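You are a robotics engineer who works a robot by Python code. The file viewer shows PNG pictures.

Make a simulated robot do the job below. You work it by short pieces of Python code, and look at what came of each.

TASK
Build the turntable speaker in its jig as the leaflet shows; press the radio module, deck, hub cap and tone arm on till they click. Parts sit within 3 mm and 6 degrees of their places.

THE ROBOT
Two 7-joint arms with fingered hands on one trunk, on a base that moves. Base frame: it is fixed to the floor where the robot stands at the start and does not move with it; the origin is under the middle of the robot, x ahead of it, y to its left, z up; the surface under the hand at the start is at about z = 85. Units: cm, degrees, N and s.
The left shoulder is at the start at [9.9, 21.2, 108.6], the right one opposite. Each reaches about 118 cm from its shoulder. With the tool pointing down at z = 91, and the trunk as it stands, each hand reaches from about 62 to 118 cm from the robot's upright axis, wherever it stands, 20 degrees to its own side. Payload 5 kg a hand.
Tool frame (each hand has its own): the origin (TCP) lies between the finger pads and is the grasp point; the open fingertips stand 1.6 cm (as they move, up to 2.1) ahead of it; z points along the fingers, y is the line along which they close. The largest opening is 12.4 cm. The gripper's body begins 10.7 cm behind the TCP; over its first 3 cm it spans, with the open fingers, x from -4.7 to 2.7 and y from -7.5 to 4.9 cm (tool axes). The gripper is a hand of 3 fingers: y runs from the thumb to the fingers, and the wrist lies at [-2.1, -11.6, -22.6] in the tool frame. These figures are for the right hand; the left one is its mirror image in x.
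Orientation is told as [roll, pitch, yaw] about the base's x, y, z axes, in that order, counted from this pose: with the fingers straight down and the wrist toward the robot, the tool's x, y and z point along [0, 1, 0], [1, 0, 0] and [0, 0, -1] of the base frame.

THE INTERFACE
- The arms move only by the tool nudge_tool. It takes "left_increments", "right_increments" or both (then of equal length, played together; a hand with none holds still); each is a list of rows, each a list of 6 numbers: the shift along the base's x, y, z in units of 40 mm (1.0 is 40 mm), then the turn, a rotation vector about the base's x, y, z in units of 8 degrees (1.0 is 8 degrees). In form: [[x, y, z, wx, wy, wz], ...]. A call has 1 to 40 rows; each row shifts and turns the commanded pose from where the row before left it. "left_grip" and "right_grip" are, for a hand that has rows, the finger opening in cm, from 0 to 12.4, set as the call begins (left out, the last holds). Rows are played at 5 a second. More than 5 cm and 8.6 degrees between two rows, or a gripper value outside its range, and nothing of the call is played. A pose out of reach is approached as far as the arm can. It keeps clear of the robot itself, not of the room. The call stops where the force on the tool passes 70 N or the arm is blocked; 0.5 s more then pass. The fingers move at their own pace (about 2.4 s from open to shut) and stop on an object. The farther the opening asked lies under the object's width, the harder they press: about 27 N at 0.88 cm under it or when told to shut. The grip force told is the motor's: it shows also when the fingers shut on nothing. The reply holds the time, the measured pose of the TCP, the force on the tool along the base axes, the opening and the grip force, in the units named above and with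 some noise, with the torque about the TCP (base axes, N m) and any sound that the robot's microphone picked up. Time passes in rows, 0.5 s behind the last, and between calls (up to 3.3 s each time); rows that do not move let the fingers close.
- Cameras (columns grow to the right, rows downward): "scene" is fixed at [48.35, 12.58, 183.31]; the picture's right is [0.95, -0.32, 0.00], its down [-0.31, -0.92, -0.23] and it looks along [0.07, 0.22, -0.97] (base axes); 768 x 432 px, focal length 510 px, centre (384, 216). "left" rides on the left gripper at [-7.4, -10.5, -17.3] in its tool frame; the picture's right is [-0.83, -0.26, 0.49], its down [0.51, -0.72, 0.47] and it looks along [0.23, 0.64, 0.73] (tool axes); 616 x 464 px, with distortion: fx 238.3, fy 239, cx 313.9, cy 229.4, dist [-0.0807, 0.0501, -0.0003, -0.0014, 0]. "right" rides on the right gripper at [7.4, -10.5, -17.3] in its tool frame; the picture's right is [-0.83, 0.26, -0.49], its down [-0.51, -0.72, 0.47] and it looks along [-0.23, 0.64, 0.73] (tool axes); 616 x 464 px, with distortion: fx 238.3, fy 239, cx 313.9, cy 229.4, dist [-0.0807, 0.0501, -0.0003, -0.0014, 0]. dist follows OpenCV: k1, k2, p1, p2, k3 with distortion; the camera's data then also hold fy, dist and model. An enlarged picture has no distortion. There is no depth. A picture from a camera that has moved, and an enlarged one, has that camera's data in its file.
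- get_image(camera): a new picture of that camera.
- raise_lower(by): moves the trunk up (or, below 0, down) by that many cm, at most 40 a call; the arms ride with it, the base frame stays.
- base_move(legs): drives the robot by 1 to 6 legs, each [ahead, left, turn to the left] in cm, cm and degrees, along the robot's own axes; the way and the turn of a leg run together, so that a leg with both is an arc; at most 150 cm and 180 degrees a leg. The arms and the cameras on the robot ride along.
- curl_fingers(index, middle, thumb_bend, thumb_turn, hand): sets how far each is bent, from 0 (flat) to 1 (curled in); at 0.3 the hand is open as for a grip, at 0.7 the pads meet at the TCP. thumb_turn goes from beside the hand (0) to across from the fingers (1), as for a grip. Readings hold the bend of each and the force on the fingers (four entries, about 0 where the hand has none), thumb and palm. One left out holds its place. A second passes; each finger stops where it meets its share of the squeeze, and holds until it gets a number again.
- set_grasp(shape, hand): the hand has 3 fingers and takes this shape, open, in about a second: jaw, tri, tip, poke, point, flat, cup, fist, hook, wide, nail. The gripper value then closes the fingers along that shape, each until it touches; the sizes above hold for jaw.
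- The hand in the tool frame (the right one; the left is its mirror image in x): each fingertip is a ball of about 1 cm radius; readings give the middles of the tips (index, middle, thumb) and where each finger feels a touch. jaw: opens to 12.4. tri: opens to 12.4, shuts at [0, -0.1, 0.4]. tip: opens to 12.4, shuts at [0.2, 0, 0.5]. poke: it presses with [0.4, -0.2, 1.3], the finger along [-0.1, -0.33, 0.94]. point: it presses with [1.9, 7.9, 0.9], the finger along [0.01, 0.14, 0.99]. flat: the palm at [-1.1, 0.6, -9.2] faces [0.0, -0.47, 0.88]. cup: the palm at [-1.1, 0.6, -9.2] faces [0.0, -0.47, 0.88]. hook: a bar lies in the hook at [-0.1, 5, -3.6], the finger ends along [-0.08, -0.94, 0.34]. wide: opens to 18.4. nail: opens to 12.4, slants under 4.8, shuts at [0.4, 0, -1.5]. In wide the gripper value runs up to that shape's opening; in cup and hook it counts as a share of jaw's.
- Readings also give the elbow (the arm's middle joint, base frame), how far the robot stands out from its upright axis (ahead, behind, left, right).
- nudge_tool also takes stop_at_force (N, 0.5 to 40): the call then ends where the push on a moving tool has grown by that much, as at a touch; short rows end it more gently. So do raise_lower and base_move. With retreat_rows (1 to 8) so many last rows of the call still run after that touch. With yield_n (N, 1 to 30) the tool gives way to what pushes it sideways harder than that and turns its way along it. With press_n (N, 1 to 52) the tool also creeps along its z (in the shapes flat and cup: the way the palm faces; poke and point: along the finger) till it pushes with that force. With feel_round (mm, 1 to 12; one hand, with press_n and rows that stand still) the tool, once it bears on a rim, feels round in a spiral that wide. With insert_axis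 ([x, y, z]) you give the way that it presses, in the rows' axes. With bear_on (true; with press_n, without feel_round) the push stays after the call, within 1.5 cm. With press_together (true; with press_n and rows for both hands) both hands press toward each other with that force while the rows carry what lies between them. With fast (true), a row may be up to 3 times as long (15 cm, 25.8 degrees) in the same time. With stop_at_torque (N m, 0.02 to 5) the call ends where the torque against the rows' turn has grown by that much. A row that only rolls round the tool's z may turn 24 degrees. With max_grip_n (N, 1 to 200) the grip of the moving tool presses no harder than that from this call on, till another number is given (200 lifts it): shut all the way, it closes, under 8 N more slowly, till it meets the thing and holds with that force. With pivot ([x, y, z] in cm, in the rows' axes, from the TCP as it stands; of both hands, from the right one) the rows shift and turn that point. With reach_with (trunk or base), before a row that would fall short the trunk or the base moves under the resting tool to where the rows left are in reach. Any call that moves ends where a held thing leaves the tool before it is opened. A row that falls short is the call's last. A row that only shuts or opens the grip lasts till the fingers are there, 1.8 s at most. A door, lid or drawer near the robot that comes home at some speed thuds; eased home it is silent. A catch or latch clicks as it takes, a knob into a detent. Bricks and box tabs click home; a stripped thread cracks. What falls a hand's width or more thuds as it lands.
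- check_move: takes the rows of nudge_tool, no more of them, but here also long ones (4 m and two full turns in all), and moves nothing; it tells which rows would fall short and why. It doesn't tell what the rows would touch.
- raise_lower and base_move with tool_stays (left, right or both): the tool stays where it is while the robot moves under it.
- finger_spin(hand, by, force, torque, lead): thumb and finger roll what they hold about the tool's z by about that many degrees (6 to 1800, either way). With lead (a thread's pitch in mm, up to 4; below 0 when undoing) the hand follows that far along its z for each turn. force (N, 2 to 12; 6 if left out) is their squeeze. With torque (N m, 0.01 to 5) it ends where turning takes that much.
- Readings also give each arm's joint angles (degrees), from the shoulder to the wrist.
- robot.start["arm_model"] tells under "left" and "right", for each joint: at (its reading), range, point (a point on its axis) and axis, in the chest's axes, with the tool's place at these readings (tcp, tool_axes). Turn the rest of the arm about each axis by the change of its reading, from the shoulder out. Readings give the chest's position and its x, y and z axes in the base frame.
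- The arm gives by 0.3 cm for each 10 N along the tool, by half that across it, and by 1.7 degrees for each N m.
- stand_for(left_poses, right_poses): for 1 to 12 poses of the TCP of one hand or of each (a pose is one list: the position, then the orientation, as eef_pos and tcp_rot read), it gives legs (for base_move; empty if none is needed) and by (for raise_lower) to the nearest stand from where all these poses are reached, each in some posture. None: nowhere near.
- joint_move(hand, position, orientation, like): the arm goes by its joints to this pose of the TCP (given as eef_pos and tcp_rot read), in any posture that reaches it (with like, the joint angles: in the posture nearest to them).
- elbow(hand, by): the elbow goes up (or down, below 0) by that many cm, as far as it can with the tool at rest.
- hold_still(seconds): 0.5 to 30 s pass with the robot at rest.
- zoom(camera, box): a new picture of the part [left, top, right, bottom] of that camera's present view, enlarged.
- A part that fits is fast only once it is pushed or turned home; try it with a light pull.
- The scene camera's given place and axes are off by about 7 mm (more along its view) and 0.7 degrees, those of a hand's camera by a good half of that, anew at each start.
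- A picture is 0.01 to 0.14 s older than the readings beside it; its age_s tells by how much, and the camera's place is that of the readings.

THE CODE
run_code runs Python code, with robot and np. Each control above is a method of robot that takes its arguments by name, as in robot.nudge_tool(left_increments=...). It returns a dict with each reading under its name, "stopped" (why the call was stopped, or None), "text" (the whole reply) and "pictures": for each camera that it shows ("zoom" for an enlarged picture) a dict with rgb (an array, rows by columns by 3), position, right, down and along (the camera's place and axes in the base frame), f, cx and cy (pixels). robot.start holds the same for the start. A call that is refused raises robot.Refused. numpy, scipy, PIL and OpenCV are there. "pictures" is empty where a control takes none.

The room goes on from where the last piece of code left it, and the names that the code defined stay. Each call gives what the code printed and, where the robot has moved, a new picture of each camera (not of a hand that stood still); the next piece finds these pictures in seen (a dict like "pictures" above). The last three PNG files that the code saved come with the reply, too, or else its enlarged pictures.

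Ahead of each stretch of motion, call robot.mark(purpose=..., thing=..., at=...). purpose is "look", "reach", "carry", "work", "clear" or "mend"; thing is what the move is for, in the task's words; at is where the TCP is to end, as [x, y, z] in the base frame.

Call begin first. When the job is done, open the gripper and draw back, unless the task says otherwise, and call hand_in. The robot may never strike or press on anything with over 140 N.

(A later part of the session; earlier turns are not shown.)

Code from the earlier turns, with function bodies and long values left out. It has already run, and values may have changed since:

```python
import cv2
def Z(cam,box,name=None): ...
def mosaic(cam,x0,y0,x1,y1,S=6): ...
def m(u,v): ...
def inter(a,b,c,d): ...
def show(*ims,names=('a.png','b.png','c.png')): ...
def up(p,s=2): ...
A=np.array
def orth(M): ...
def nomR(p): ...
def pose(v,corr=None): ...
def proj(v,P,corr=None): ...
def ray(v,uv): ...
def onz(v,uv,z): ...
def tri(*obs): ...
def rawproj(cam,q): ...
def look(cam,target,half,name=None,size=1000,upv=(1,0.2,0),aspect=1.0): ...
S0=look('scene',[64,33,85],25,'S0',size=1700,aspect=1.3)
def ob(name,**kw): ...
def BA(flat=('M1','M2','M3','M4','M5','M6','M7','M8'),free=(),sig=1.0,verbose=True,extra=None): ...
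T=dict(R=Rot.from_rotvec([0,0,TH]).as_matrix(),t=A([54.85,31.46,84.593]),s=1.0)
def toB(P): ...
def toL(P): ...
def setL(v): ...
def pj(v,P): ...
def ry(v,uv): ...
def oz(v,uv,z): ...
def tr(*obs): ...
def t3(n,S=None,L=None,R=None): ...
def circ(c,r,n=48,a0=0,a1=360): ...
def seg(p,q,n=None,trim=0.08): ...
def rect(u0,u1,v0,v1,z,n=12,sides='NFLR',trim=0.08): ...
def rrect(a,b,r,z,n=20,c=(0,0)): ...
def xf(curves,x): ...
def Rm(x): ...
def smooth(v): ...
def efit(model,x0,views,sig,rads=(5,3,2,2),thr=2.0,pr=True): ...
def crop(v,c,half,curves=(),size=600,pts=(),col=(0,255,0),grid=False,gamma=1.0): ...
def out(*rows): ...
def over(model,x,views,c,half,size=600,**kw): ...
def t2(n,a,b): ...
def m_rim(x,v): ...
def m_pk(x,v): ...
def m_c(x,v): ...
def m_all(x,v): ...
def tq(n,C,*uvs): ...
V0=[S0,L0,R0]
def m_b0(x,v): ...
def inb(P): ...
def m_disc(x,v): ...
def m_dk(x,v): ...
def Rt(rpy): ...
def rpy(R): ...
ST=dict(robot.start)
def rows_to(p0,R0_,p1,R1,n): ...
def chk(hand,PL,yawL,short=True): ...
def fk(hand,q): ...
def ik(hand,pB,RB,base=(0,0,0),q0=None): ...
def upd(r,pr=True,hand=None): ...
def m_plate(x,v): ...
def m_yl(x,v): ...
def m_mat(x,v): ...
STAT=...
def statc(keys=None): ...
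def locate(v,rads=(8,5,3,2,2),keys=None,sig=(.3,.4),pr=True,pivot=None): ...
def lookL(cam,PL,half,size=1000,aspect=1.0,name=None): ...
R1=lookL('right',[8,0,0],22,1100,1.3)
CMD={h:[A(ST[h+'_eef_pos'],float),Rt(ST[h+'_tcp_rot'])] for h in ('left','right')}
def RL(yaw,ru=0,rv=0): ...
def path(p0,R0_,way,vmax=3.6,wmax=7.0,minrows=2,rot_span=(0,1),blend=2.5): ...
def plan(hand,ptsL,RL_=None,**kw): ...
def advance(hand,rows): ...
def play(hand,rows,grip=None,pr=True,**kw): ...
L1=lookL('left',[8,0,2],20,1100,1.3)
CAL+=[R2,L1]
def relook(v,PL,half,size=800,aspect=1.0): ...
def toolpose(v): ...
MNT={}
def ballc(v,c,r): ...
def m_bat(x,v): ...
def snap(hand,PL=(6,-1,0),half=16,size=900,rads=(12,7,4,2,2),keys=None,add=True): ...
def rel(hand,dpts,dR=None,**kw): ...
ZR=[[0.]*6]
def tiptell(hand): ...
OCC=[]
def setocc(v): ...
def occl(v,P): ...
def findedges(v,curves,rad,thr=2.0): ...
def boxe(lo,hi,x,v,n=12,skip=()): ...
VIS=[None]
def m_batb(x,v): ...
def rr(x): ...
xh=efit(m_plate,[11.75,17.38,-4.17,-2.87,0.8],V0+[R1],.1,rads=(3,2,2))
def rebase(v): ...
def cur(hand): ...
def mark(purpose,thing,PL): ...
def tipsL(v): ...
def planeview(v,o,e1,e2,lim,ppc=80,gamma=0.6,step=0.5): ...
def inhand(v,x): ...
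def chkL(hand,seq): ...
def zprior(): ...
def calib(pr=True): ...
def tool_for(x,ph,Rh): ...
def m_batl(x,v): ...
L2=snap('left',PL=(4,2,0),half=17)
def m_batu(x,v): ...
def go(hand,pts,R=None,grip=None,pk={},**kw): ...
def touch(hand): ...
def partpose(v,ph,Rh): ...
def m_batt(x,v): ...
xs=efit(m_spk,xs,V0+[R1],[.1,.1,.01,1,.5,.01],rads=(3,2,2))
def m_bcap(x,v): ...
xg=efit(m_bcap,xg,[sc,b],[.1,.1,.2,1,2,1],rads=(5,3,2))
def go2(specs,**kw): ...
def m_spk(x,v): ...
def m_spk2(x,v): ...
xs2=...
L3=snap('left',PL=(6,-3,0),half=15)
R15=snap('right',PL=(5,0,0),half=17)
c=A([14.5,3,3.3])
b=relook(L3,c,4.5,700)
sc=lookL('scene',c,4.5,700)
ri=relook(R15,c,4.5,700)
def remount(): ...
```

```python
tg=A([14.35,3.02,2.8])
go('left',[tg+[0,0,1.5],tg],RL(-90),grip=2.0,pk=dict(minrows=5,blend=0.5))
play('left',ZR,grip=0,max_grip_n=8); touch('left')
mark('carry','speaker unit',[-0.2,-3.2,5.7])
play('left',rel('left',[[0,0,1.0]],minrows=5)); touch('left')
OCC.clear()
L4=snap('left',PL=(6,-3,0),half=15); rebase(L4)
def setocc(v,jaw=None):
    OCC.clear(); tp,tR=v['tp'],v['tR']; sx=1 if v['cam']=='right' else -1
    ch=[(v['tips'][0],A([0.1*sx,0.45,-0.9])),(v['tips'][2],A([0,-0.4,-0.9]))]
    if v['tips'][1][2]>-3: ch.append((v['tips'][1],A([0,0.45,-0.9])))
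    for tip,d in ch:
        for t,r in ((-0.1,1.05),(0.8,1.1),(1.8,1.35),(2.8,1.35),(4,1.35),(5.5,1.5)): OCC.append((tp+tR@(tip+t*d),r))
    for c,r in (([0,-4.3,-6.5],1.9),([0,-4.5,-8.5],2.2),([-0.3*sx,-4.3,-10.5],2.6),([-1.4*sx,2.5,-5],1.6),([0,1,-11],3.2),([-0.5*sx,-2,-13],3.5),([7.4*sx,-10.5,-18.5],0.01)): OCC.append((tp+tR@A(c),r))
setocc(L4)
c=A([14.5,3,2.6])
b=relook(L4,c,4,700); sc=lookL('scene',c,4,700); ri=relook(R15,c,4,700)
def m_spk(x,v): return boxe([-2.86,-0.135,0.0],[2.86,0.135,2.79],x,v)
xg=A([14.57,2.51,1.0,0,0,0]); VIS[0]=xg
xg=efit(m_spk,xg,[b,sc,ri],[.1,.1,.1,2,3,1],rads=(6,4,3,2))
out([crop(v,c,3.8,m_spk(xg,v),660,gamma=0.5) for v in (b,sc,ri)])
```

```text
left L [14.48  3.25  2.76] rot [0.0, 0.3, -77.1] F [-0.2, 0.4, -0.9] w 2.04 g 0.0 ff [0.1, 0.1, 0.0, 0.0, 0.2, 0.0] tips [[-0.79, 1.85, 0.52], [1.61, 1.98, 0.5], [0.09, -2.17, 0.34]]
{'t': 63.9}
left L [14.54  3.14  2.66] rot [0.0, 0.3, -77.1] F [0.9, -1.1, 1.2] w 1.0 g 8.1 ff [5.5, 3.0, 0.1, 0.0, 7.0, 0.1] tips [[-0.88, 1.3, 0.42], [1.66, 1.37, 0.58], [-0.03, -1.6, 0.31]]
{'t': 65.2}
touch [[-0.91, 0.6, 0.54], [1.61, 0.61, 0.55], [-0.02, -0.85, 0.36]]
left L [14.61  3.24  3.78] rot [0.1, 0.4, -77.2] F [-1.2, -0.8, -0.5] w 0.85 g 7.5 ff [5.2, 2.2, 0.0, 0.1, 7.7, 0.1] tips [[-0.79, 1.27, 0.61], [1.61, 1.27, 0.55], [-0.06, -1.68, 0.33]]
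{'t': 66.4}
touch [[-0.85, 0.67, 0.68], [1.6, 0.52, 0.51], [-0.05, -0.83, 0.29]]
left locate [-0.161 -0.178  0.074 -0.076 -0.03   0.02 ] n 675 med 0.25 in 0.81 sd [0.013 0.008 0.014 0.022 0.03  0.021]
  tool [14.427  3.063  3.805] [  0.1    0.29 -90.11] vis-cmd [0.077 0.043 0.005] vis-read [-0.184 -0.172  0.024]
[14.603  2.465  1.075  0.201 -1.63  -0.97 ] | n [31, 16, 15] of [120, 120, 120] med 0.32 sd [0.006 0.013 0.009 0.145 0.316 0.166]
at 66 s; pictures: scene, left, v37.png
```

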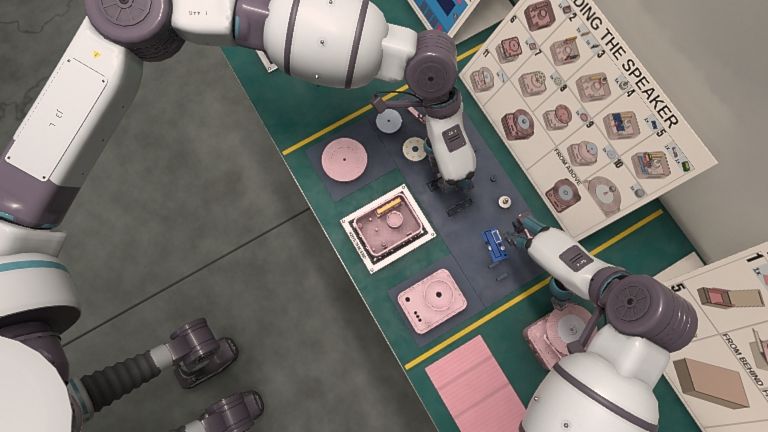

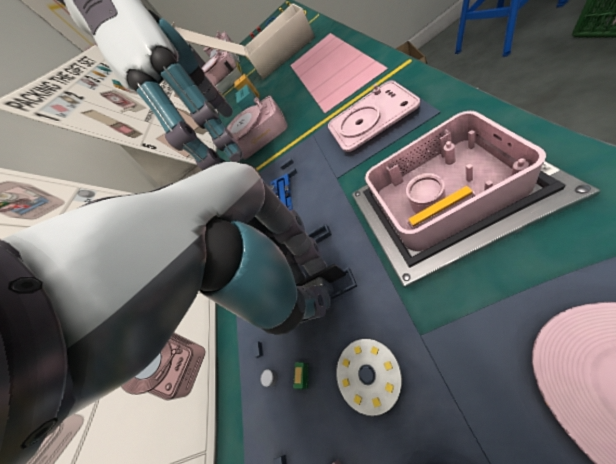

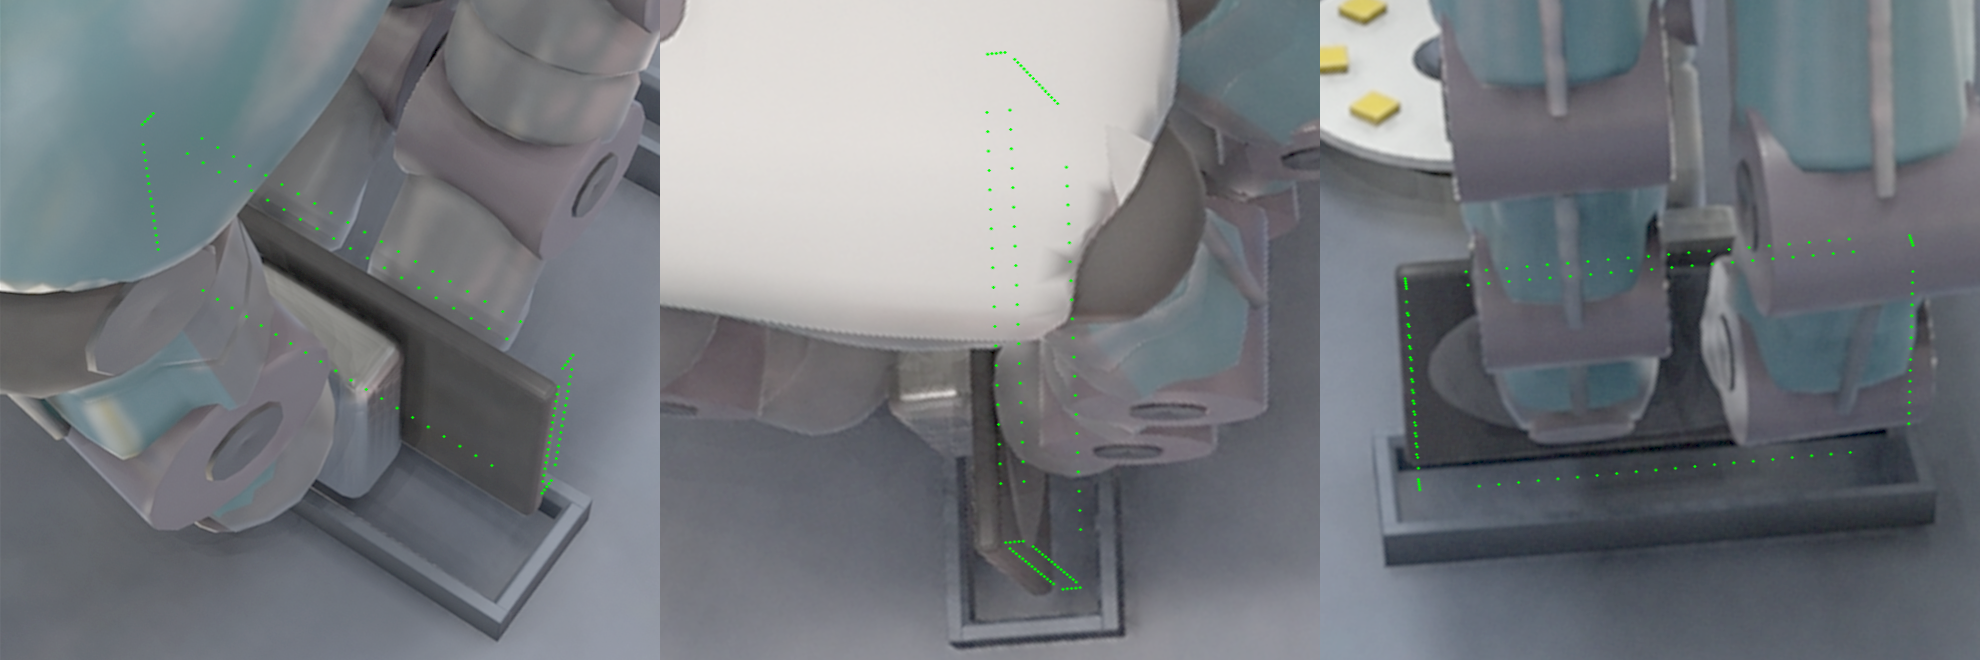

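```python
def gradimg(v):
    if 'gx' not in v:
        im=cv2.GaussianBlur(smooth(v),(0,0),1.2); v['gx']=cv2.Sobel(im,cv2.CV_32F,1,0)/8; v['gy']=cv2.Sobel(im,cv2.CV_32F,0,1)/8
    return v['gx'],v['gy']
def coarse(model,x,views,rng=(0.4,0.4,0.3),step=0.05):
    x=A(x,float); g=np.stack(np.meshgrid(*[np.arange(-r,r+1e-6,step) for r in rng],indexing='ij'),-1).reshape(-1,3); sc_=np.zeros(len(g))
    for v in views:
        cs=model(x,v)
        if not len(cs): continue
        P=np.vstack(cs); nn=[]
        for c_ in cs:
            t=np.gradient(pj(v,c_),axis=0); t/=np.linalg.norm(t,axis=1,keepdims=True)+1e-9; nn.append(np.c_[-t[:,1],t[:,0]])
        nn=np.vstack(nn); ok=~occl(v,P)
        if ok.sum()<3: continue
        P=P[ok]; nn=nn[ok]; q=pj(v,(P[None]+g[:,None]).reshape(-1,3)).reshape(len(g),len(P),2).astype(np.float32)-0.5
        gx,gy=gradimg(v); a_=cv2.remap(gx,q[...,0],q[...,1],cv2.INTER_LINEAR); b_=cv2.remap(gy,q[...,0],q[...,1],cv2.INTER_LINEAR)
        sc_+=np.sqrt(np.linalg.norm(a_*nn[None,:,0:1]+b_*nn[None,:,1:2],axis=2)).sum(1)
    x=x.copy(); x[:3]+=g[sc_.argmax()]; return x
xg=A([14.57,2.8,1.0,0,0,0]); VIS[0]=xg
xg=coarse(m_spk,xg,[b,sc,ri],(0.2,0.3,0.2)); print(xg)
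xg=efit(m_spk,xg,[b,sc,ri],[.1,.1,.1,2,3,1],rads=(6,4,3,2),thr=1.2)
out([crop(v,c,3.8,m_spk(xg,v),660,gamma=0.5) for v in (b,sc,ri)])
ph,Rh=inhand(L4,xg); print(ph)
OCC.clear()
cs=A([0,-3.5,3.5]); b2=relook(L4,cs,4.5,900); s2=lookL('scene',cs,4.5,900)
marks=[seg([u0,v0,3.71],[u1,v1,3.71],8,0) for u0,v0,u1,v1 in [(3.2,-3.3,2.2,-3.3),(3.2,-3.5,2.2,-3.5),(-3.2,-3.3,-2.2,-3.3),(-3.2,-3.5,-2.2,-3.5),(3,-3.5,3,-4),(-3,-3.5,-3,-4)]]
out([crop(v,cs,4.2,marks,900,gamma=0.8) for v in (b2,s2)])
```

```text
[14.47  2.8   1.2   0.    0.    0.  ]
[14.494  2.762  1.205 -0.422 -0.809 -0.632] | n [48, 47, 52] of [120, 120, 120] med 0.64 sd [0.005 0.008 0.007 0.137 0.186 0.165]
[0.063 0.314 2.599]
at 66 s; pictures: v38.png, v39.png
```

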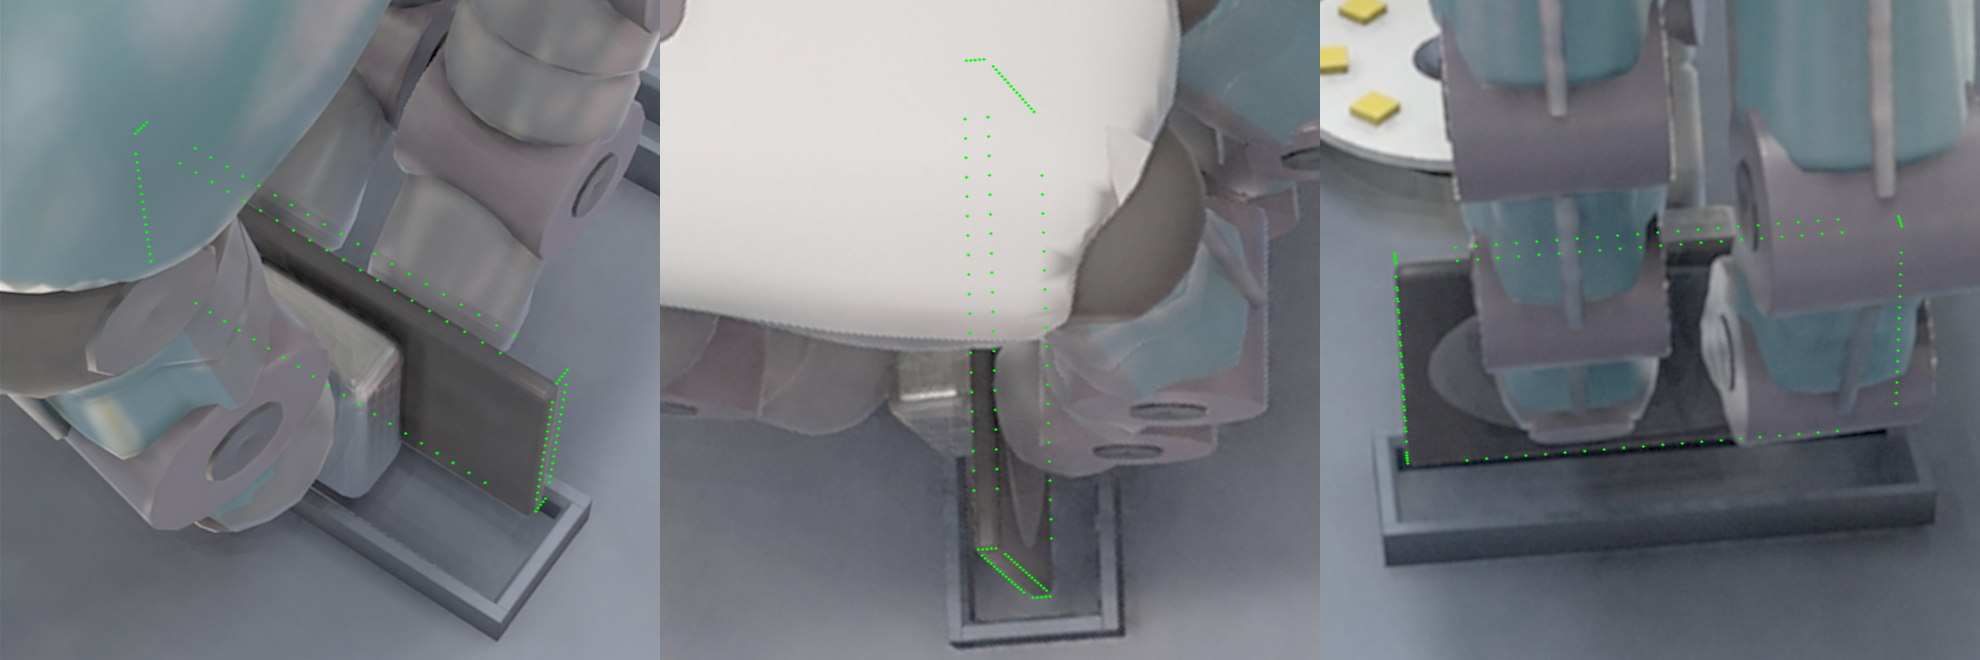

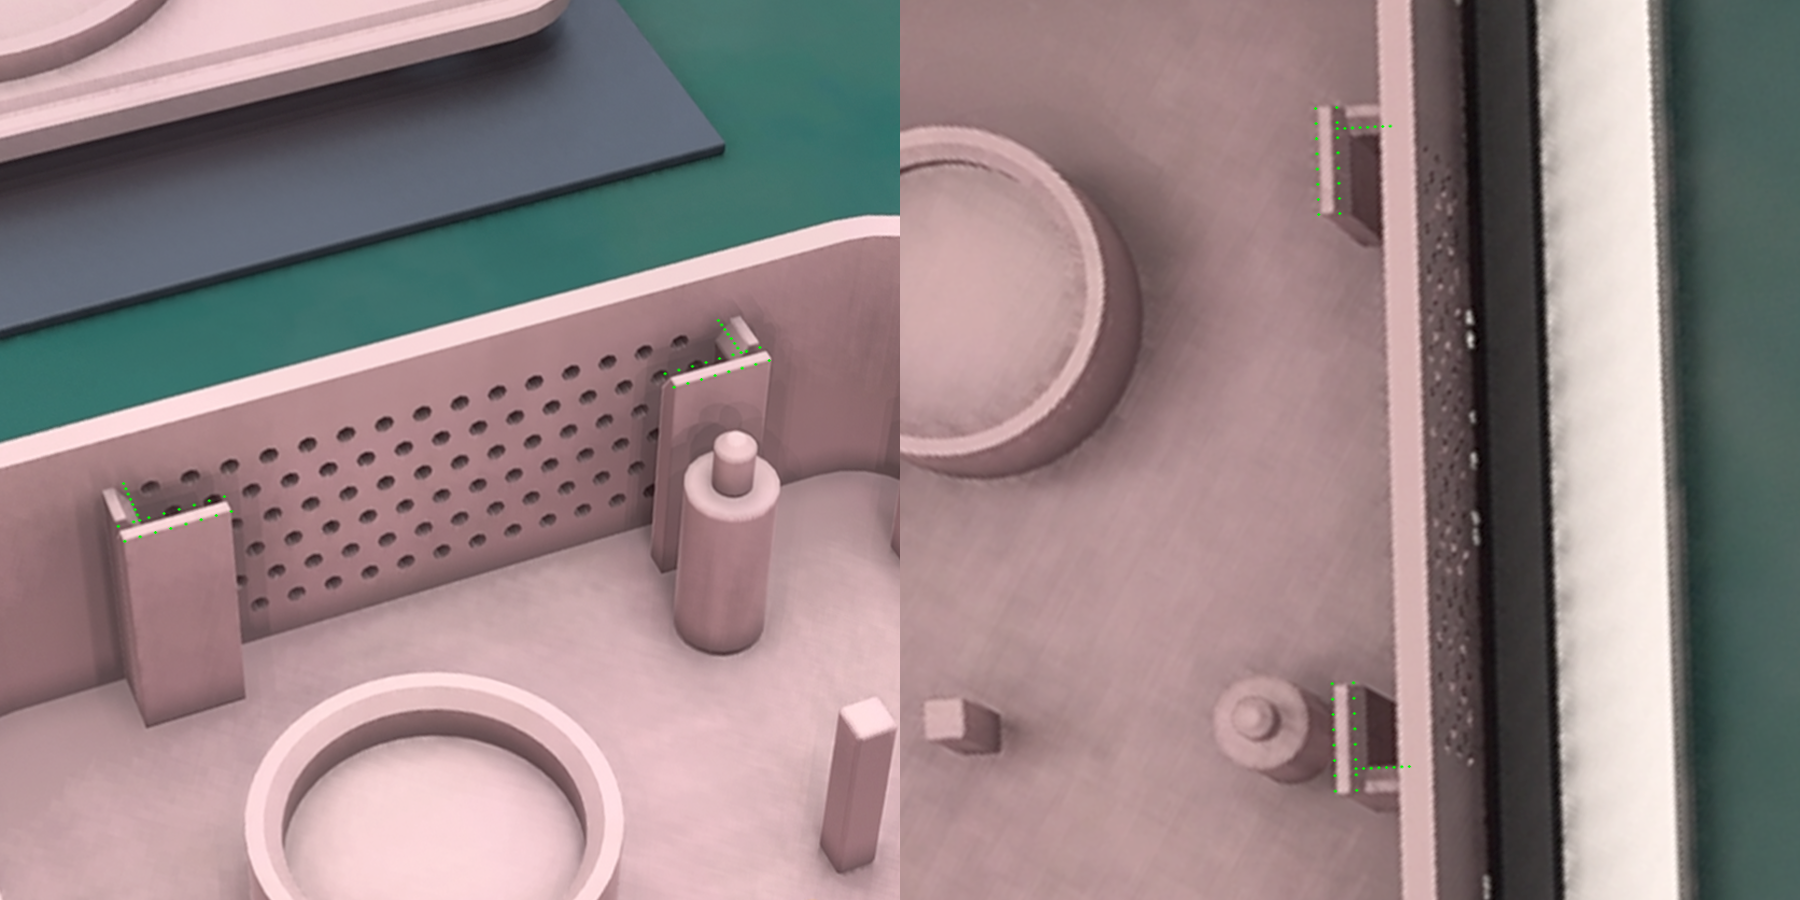

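```python
def m_spk(x,v): return boxe([-2.85,-0.135,0.0],[2.85,0.135,2.68],x,v)
setocc(L4); xg=efit(m_spk,xg,[b,sc,ri],[.1,.1,.1,2,3,1],rads=(5,4,3,2),thr=1.2); ph,Rh=inhand(L4,xg)
tg,Rg=tool_for([0,-3.7,4.55,0,0,0],ph,Rh); print(tg,rpy(Rg))
p,_=cur('left')
go('left',[[p[0],p[1],8.6],[tg[0],tg[1],8.6],tg],Rg,pk=dict(vmax=1.8,blend=2)); touch('left')
OCC.clear()
L5=snap('left',PL=(2,-5,0),half=14); rebase(L5); setocc(L5)
xg=partpose(L5,ph,Rh); print(xg); VIS[0]=xg; c=xg[:3]+[0,0,0.6]
b=relook(L5,c,4.2,800); sc=lookL('scene',c,4.2,700); ri=relook(R15,c,4.2,700)
xg=coarse(m_spk,xg,[b,sc,ri],(0.15,0.2,0.15)); print(xg)
xg=efit(m_spk,xg,[b,sc,ri],[.1,.1,.1,2,3,1],rads=(5,4,3,2),thr=1.2)
out([crop(v,c,3.8,m_spk(xg,v),660,gamma=0.6) for v in (b,sc,ri)])
```

```text
[14.492  2.756  1.205 -0.115 -1.694 -0.789] | n [45, 50, 54] of [117, 117, 117] med 0.61 sd [0.006 0.007 0.005 0.129 0.173 0.175]
[-0.03  -3.47   7.159] [ -0.693   1.98  -90.006]
left L [ 0.02 -3.34  7.13] rot [-0.6, 1.9, -77.1] F [-0.2, 0.4, -0.1] w 0.85 g 8.1 ff [5.3, 2.4, 0.0, 0.0, 7.6, 0.0] tips [[-0.79, 1.27, 0.61], [1.61, 1.27, 0.55], [-0.06, -1.68, 0.33]]
{'t': 70.1}
touch [[-0.78, 0.48, 0.59], [1.64, 0.49, 0.55], [-0.03, -0.82, 0.33]]
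left locate [-0.113  0.017  0.071 -0.227 -0.025  0.059] n 559 med 0.27 in 0.86 sd [0.011 0.011 0.015 0.027 0.026 0.017]
  tool [ 0.045 -3.587  7.209] [ -0.56   1.73 -90.12] vis-cmd [ 0.075 -0.118  0.051] vis-read [ 0.024 -0.247  0.083]
[ 0.08  -3.829  4.602 -0.121 -0.252 -0.137]
[ 0.13  -3.729  4.502 -0.121 -0.252 -0.137]
[ 0.116 -3.725  4.431  0.117  0.577  0.212] | n [61, 39, 39] of [117, 117, 117] med 0.48 sd [0.004 0.007 0.008 0.11  0.194 0.119]
at 70 s; pictures: scene, left, v40.png
```

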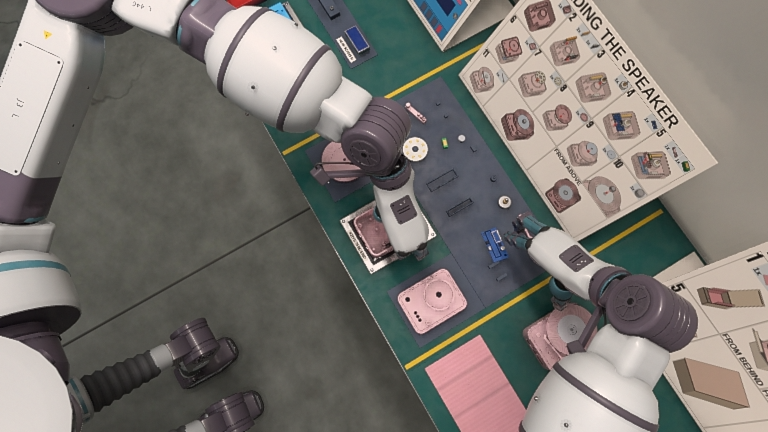

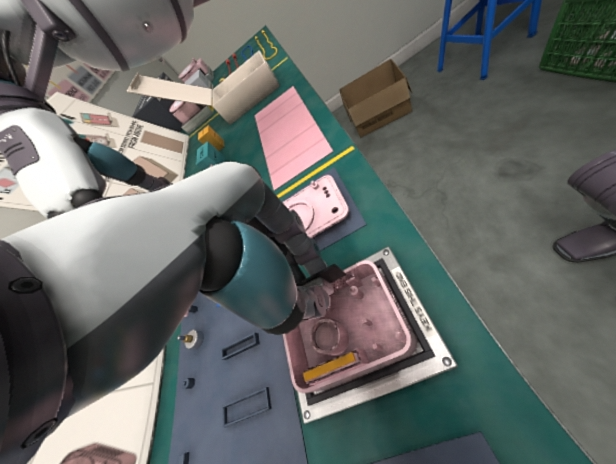

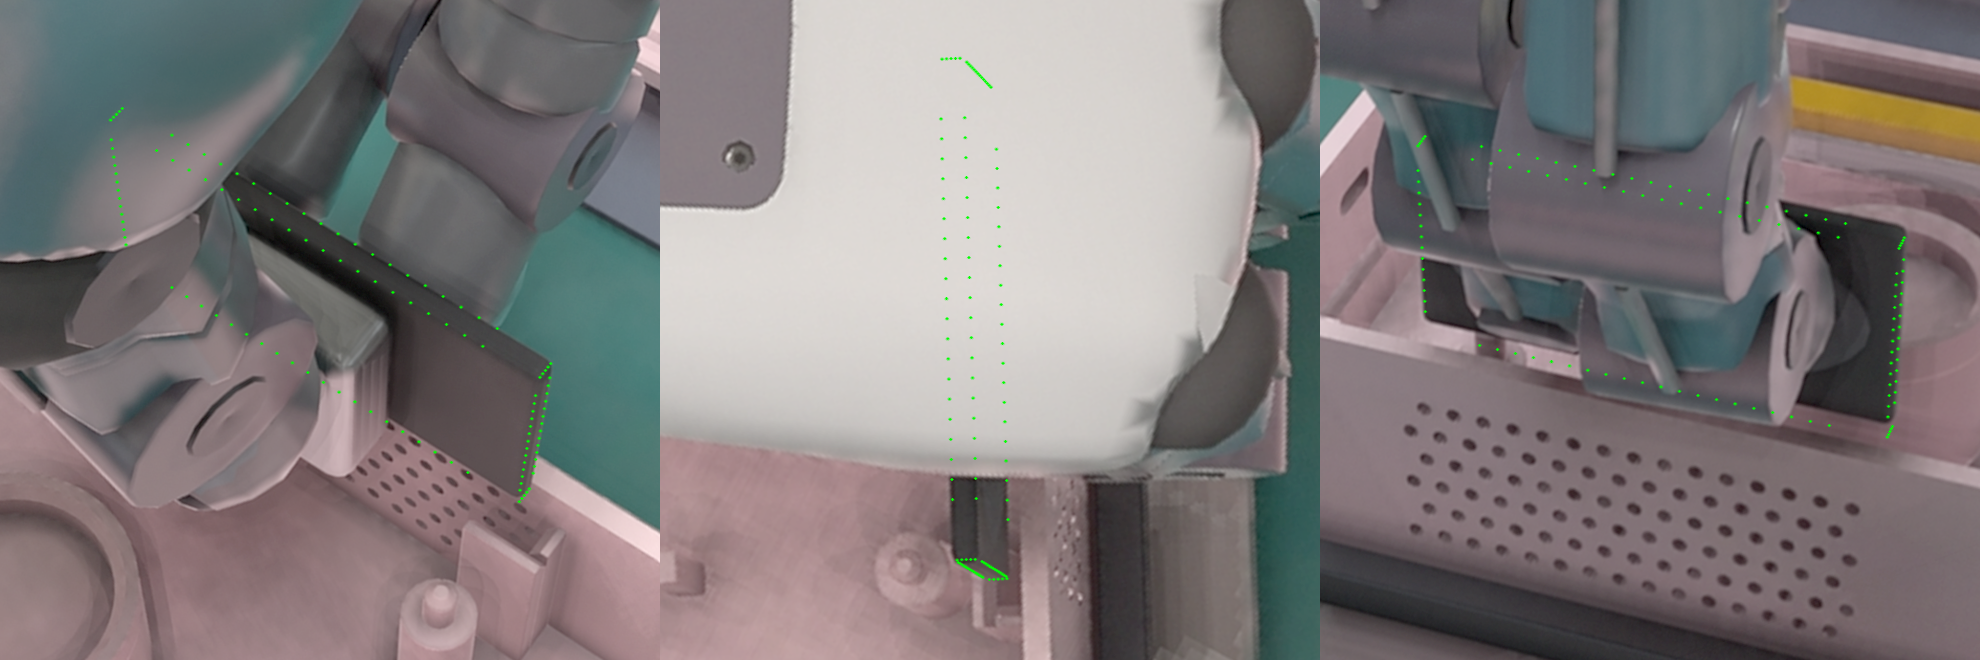

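```python
R15=snap('right',PL=(3,-2,0),half=17,add=False); rebase(R15)
ri=relook(R15,c,4.2,700)
def regrim(v,keys=('rim',),pr=True):
    w=dict(v); w['R']=v['R'].copy(); locate(w,rads=(4,2,2),keys=keys,sig=(.01,.2),pr=pr); return w
for v in (b,sc,ri): regrim(v)
xg=coarse(m_spk,xg,[b,sc,ri],(0.15,0.2,0.2)); print(xg)
xg=efit(m_spk,xg,[b,sc,ri],[.1,.1,.1,2,3,1],rads=(5,4,3,2),thr=1.2)
out([crop(v,c,3.8,m_spk(xg,v)+STAT['rim'],660,gamma=0.6) for v in (b,sc,ri)])
```

```text
right locate [-0.062  0.027 -0.122  0.054 -0.067 -0.034] n 779 med 0.2 in 0.87 sd [0.018 0.007 0.015 0.017 0.03  0.014]
  tool [ 17.944 -21.016   9.899] [ 0.1   0.43 90.07] vis-cmd [ 0.045 -0.06  -0.023] vis-read [-0.048  0.217  0.024]
left locate [-0.    -0.     0.    -0.029  0.035  0.073] n 18 med 0.25 in 0.89 sd [0.014 0.014 0.014 0.061 0.136 0.298]
scene locate [ 0.    -0.     0.    -0.002  0.    -0.009] n 10 med 0.12 in 1.0 sd [0.014 0.014 0.014 0.021 0.285 0.252]
right locate [ 0.    -0.029 -0.     0.028 -0.006 -0.005] n 55 med 0.27 in 0.95 sd [0.014 0.036 0.014 0.036 0.041 0.044]
[ 0.116 -3.725  4.431  0.117  0.577  0.212]
[ 0.118 -3.737  4.423 -0.138  0.535  0.057] | n [63, 39, 29] of [117, 117, 117] med 0.5 sd [0.003 0.008 0.007 0.139 0.199 0.11 ]
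at 70 s; pictures: v41.png
```

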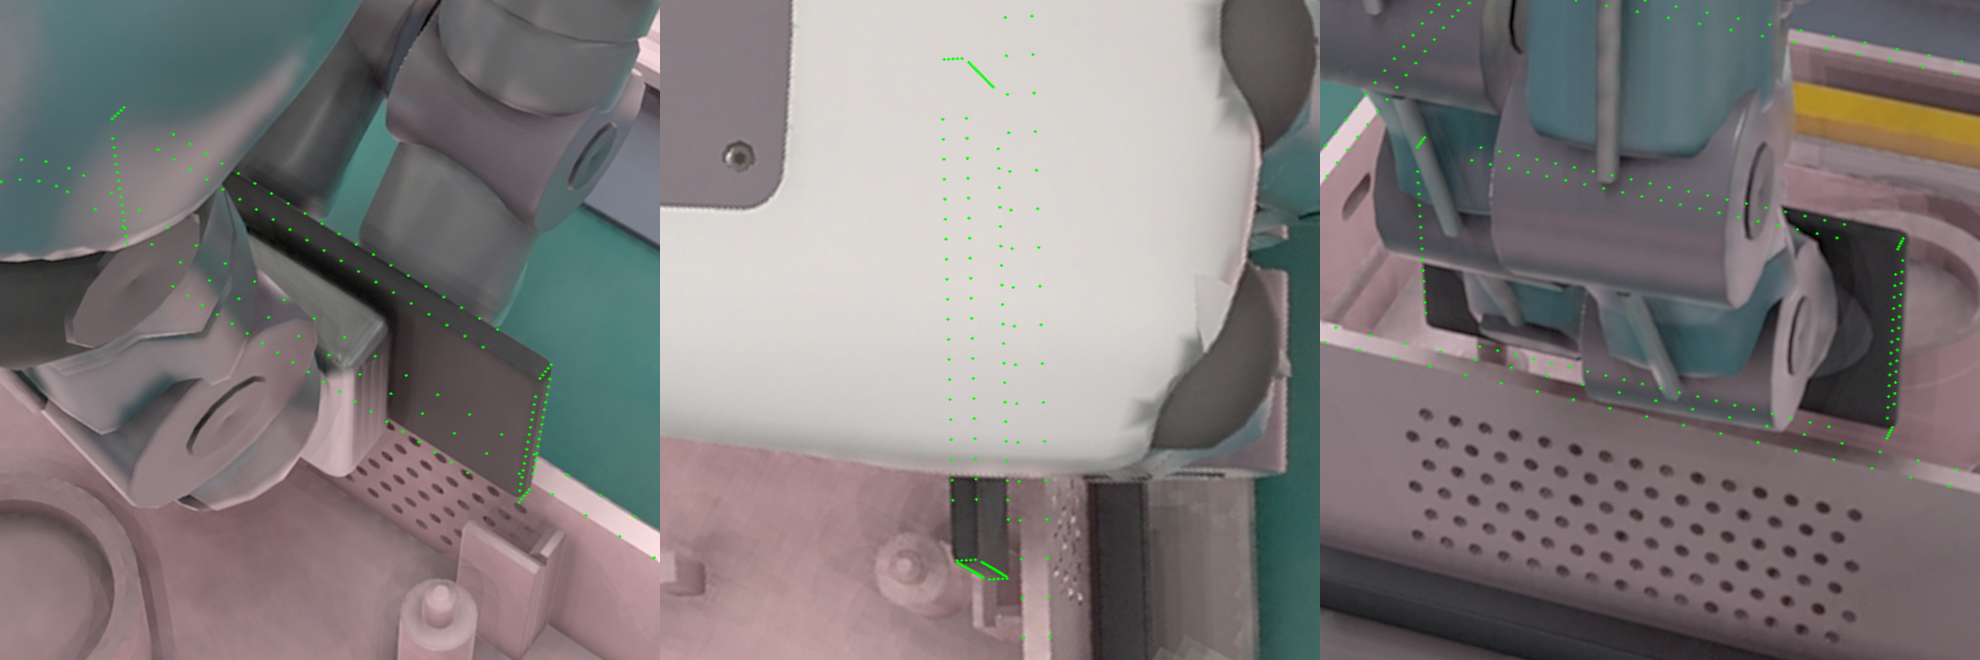

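```python
play('left',rel('left',[[-0.12,-0.02,-0.25],[-0.12,-0.04,-2.1]],minrows=12,blend=0.1),stop_at_force=2.5); touch('left')
OCC.clear()
L6=snap('left',PL=(2,-5,0),half=14,add=False); rebase(L6); setocc(L6)
ph,Rh=inhand(L5,xg); xg2=partpose(L6,ph,Rh); print(xg2); VIS[0]=xg2; c=A([0,-3.6,4.2])
b=relook(L6,c,4.2,800); sc=lookL('scene',c,4.2,700); ri=relook(R15,c,4.2,700)
out([crop(v,c,3.8,m_spk(xg2,v),660,gamma=0.6) for v in (b,sc,ri)])
```

```text
left L [-0.07 -3.5   5.66] rot [-0.6, 1.9, -77.1] F [0.1, 0.5, -0.1] w 0.84 g 8.3 ff [5.4, 2.9, 0.0, 0.0, 7.6, 0.0] tips [[-0.79, 1.27, 0.61], [1.51, 1.34, 0.44], [0.02, -1.66, 0.34]]
{'stopped': "stopped in row 11 (left hand): the force on the tool changed by as much as was asked; the commanded pose now lies on the row's line, as far along as the tool got", 't': 72.7, 'stopped in row 11 (left hand)': "the force on the tool changed by as much as was asked; the commanded pose now lies on the row's line, as far along as the tool got"}
touch [[-0.79, 0.56, 0.66], [1.56, 0.57, 0.66], [0.0, -0.87, 0.27]]
left locate [-0.169 -0.155  0.07  -0.001  0.064  0.09 ] n 553 med 0.29 in 0.84 sd [0.009 0.01  0.014 0.027 0.025 0.016]
  tool [-0.077 -3.641  5.706] [ -0.56   1.84 -90.07] vis-cmd [-0.011 -0.143  0.043] vis-read [-0.011 -0.143  0.043]
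[-0.004 -3.785  2.919 -0.087  0.644  0.058]
at 73 s; pictures: scene, left, v42.png
```

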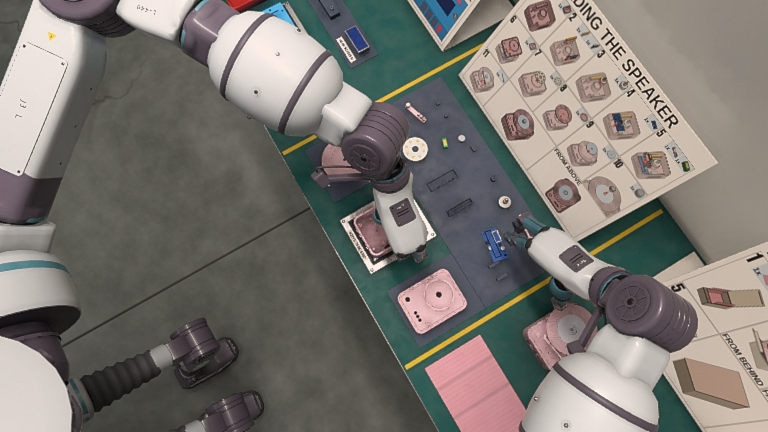

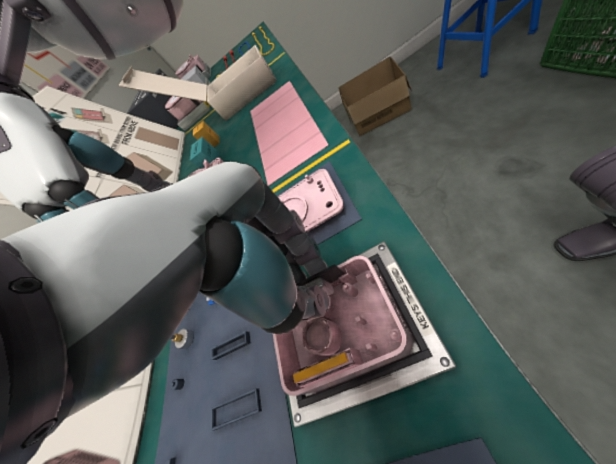

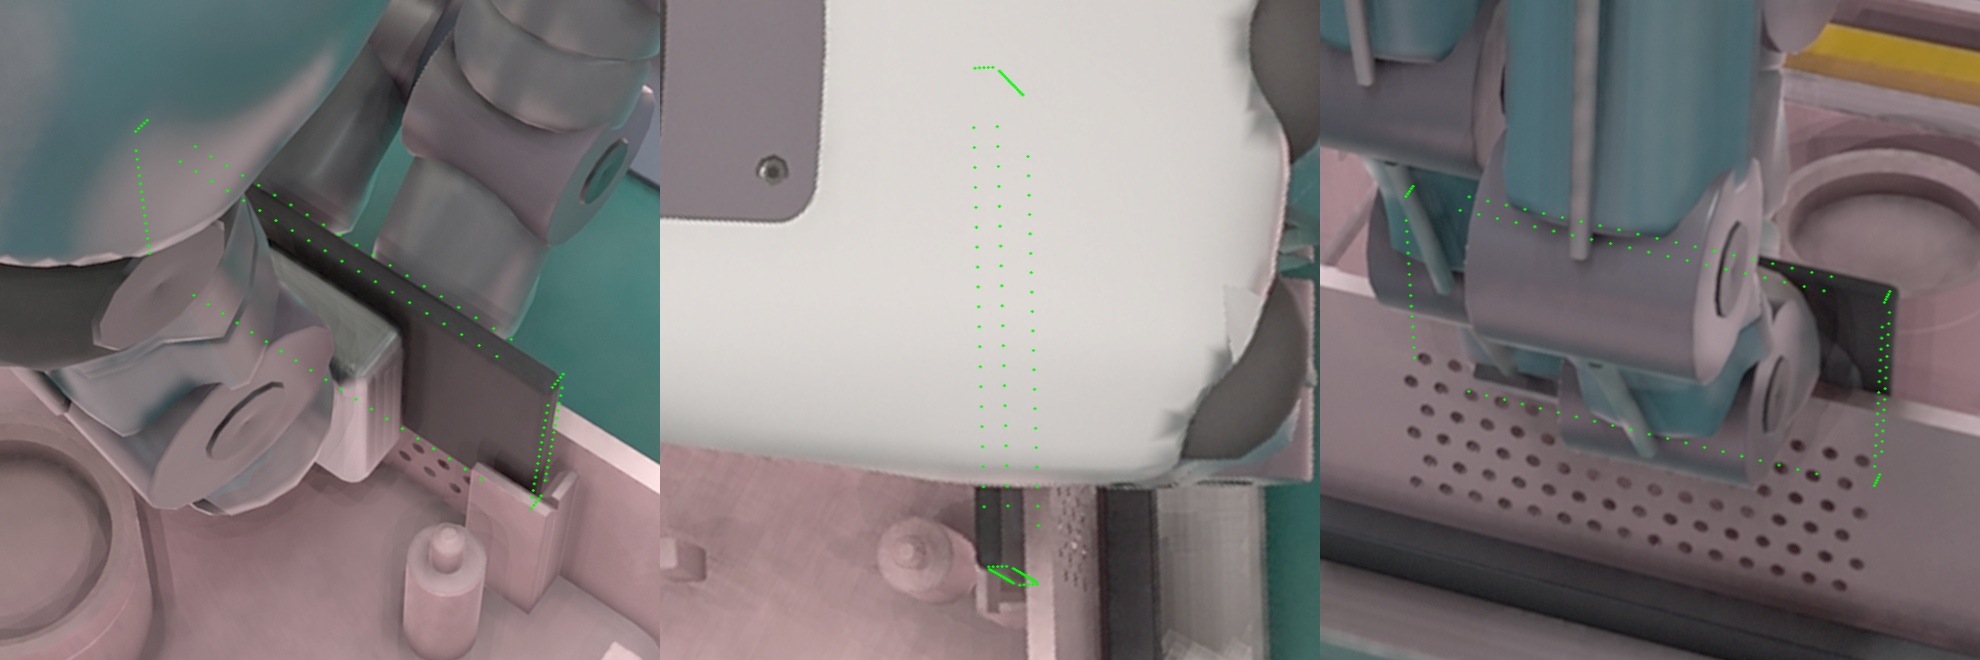

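```python
mark('clear','speaker unit',[4,17,13])
play('left',ZR*2,grip=2.2)
p,_=cur('left')
go('left',[[p[0],p[1],10],[4,17,13]],RL(-90),pk=dict(vmax=3,blend=2))
OCC.clear()
L7=snap('left',PL=(3,-2,0),half=16); rebase(L7)
c=A([0,-2.5,3]); b=relook(L7,c,4.8,800); sc=lookL('scene',c,4.8,800)
def m_spkt(x,v): return boxe([-2.85,-0.135,2.3],[2.85,0.135,2.68],x,v,skip=[(2,0)])
xg=A([0,-3.755,1.05,0,0,0]); VIS[0]=xg
out([crop(v,c,4.8,m_spkt(xg,v),800,gamma=0.7) for v in (b,sc)])
```

```text
left L [-0.07 -3.5   5.64] rot [-0.6, 1.9, -77.1] F [-0.4, -0.1, -0.5] w 2.27 g 0.2 ff [0.0, 0.0, 0.0, 0.0, 0.1, 0.1] tips [[-0.75, 2.12, 0.46], [1.48, 2.0, 0.52], [0.15, -2.09, 0.36]]
{'t': 74.1}
left L [ 3.82 17.19 12.98] rot [-0.2, -0.2, -77.3] F [-0.9, 0.6, 0.1] w 2.25 g 0.1 ff [0.1, 0.0, 0.0, 0.0, 0.0, 0.0] tips [[-0.84, 2.01, 0.45], [1.48, 2.0, 0.52], [0.15, -2.09, 0.36]]
{'t': 76.7}
left locate [-0.26  -0.231  0.246  0.105 -0.046  0.081] n 652 med 0.25 in 0.84 sd [0.024 0.011 0.019 0.023 0.039 0.018]
  tool [ 3.801 17.015 12.999] [ -0.07  -0.18 -90.19] vis-cmd [-0.199  0.015 -0.001] vis-read [-0.023 -0.174  0.019]
at 77 s; pictures: scene, left, v43.png
```

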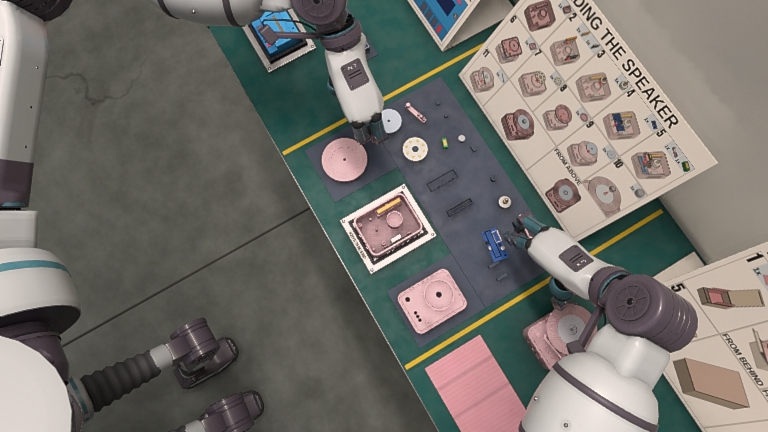

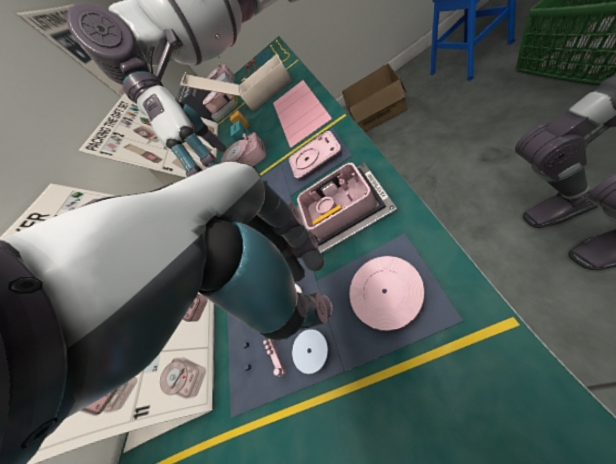

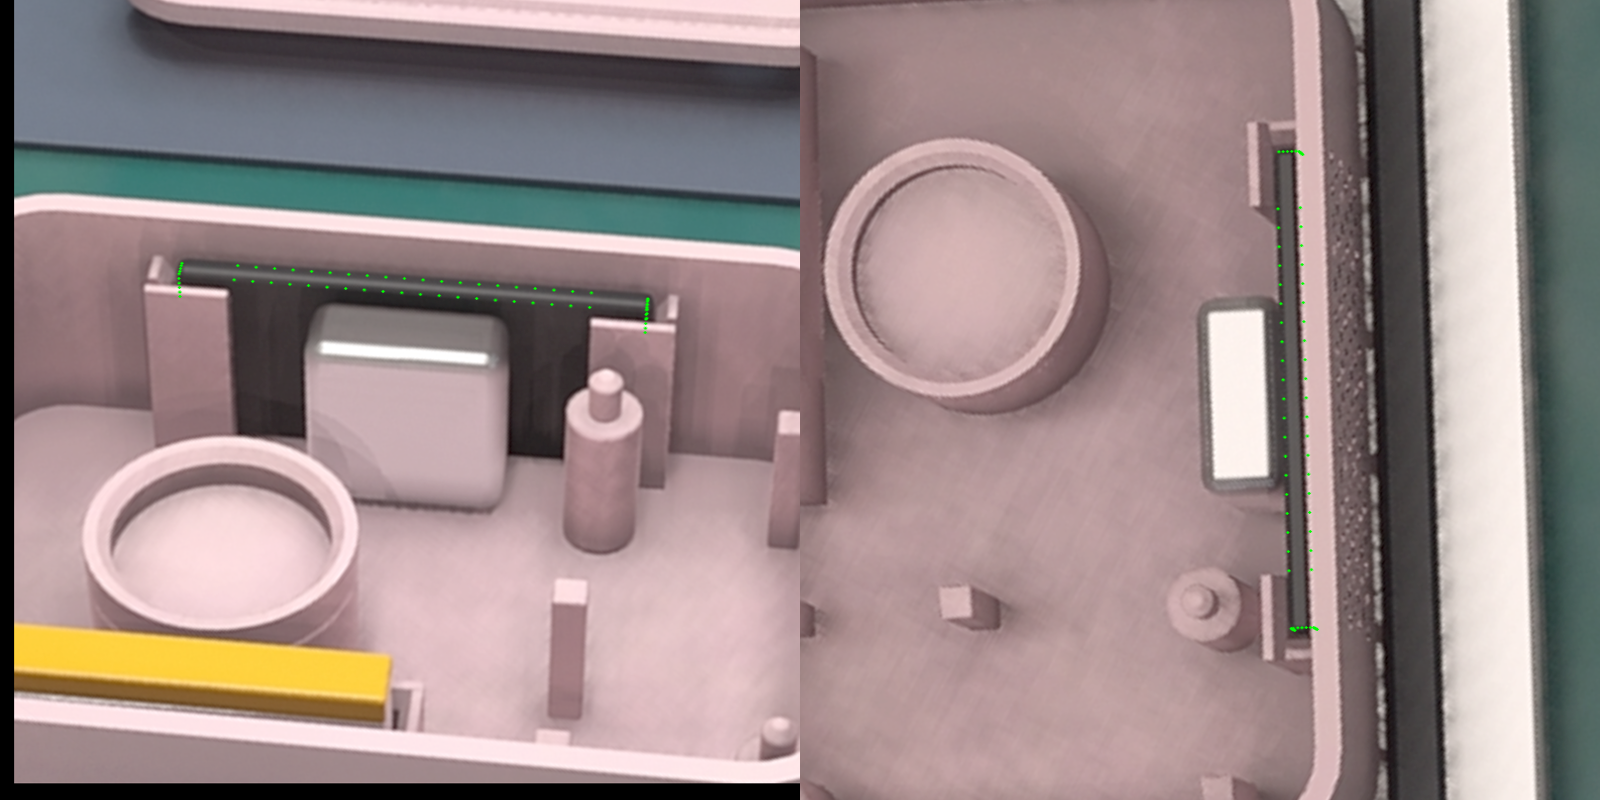

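```python
OCC.clear()
xh2=efit(m_plate,[11.5,17.7,2.1,4.1,0.55],V0+[R1],.15,rads=(5,3,2,2))
def m_line(x,v): return [seg([x[0],-21,x[1]],[x[0],21,x[1]],40)]
xlf=efit(m_line,[29.86,0.36],V0+[R1,L1],.1,rads=(3,2))
STAT['hold']=m_plate(xh,0)+m_plate(xh2,0); STAT['leaf']=m_line(xlf,0)
out([crop(v,[15,0,0.5],7,STAT['hold'],500,gamma=0.6) for v in (S0,R1,L1)]+[crop(R1,[29,0,0.5],7,STAT['leaf'],500)])
Rg=RL(-10); tg=A([22.684,-7.345,1.85])-Rg@A([-0.33,-0.1,0])
mark('reach','motor',tg)
go('right',[tg+[-0.5,-1,8],tg+[0,0,3.2]],Rg,grip=3.2,pk=dict(vmax=2.5,blend=3,rot_span=(0,0.85)))
R16=snap('right',PL=(20,-8,0),half=15); rebase(R16); print(tipsL(R16))
c=A([22.7,-7.3,2.6]); ri=relook(R16,c,4.5,700); sc=lookL('scene',c,4.5,700)
out([crop(v,c,4.5,STAT['motor']+[ballc(v,t,1) for t in tipsL(R16)],660,gamma=0.6) for v in (ri,sc)])
```

```text
[11.494 17.648  2.2    4.026  0.576] | n [69, 76, 68, 76] of [80, 80, 80, 80] med 0.26 sd [0.007 0.008 0.005 0.006 0.011]
[29.81   0.417] | n [40, 37, 23, 40, 31] of [40, 40, 40, 40, 40] med 0.23 sd [0.01  0.012]
right L [22.86 -6.88  4.92] rot [0.3, 0.1, 3.3] F [0.0, -0.5, -0.2] w 3.3 g 0.1 ff [0.0, 0.0, 0.1, 0.0, 0.0, 0.0] tips [[0.75, 2.54, 0.5], [-1.6, 2.64, 0.54], [0.03, -2.69, 0.45]]
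{'t': 81.7}
right locate [ 0.779 -0.393  0.604  1.236  2.347 -0.611] n 256 med 0.42 in 0.8 sd [0.051 0.03  0.027 0.073 0.125 0.05 ]
  tool [22.899 -7.203  5.059] [  1.04   2.56 -10.35] vis-cmd [ 0.059 -0.166  0.009] vis-read [ 0.035 -0.319  0.139]
[array([25.51 , -6.909,  4.46 ]), array([25.182, -9.237,  4.373]), array([20.242, -6.679,  4.73 ])]
at 82 s; pictures: scene, right, v44.png, v45.png
```

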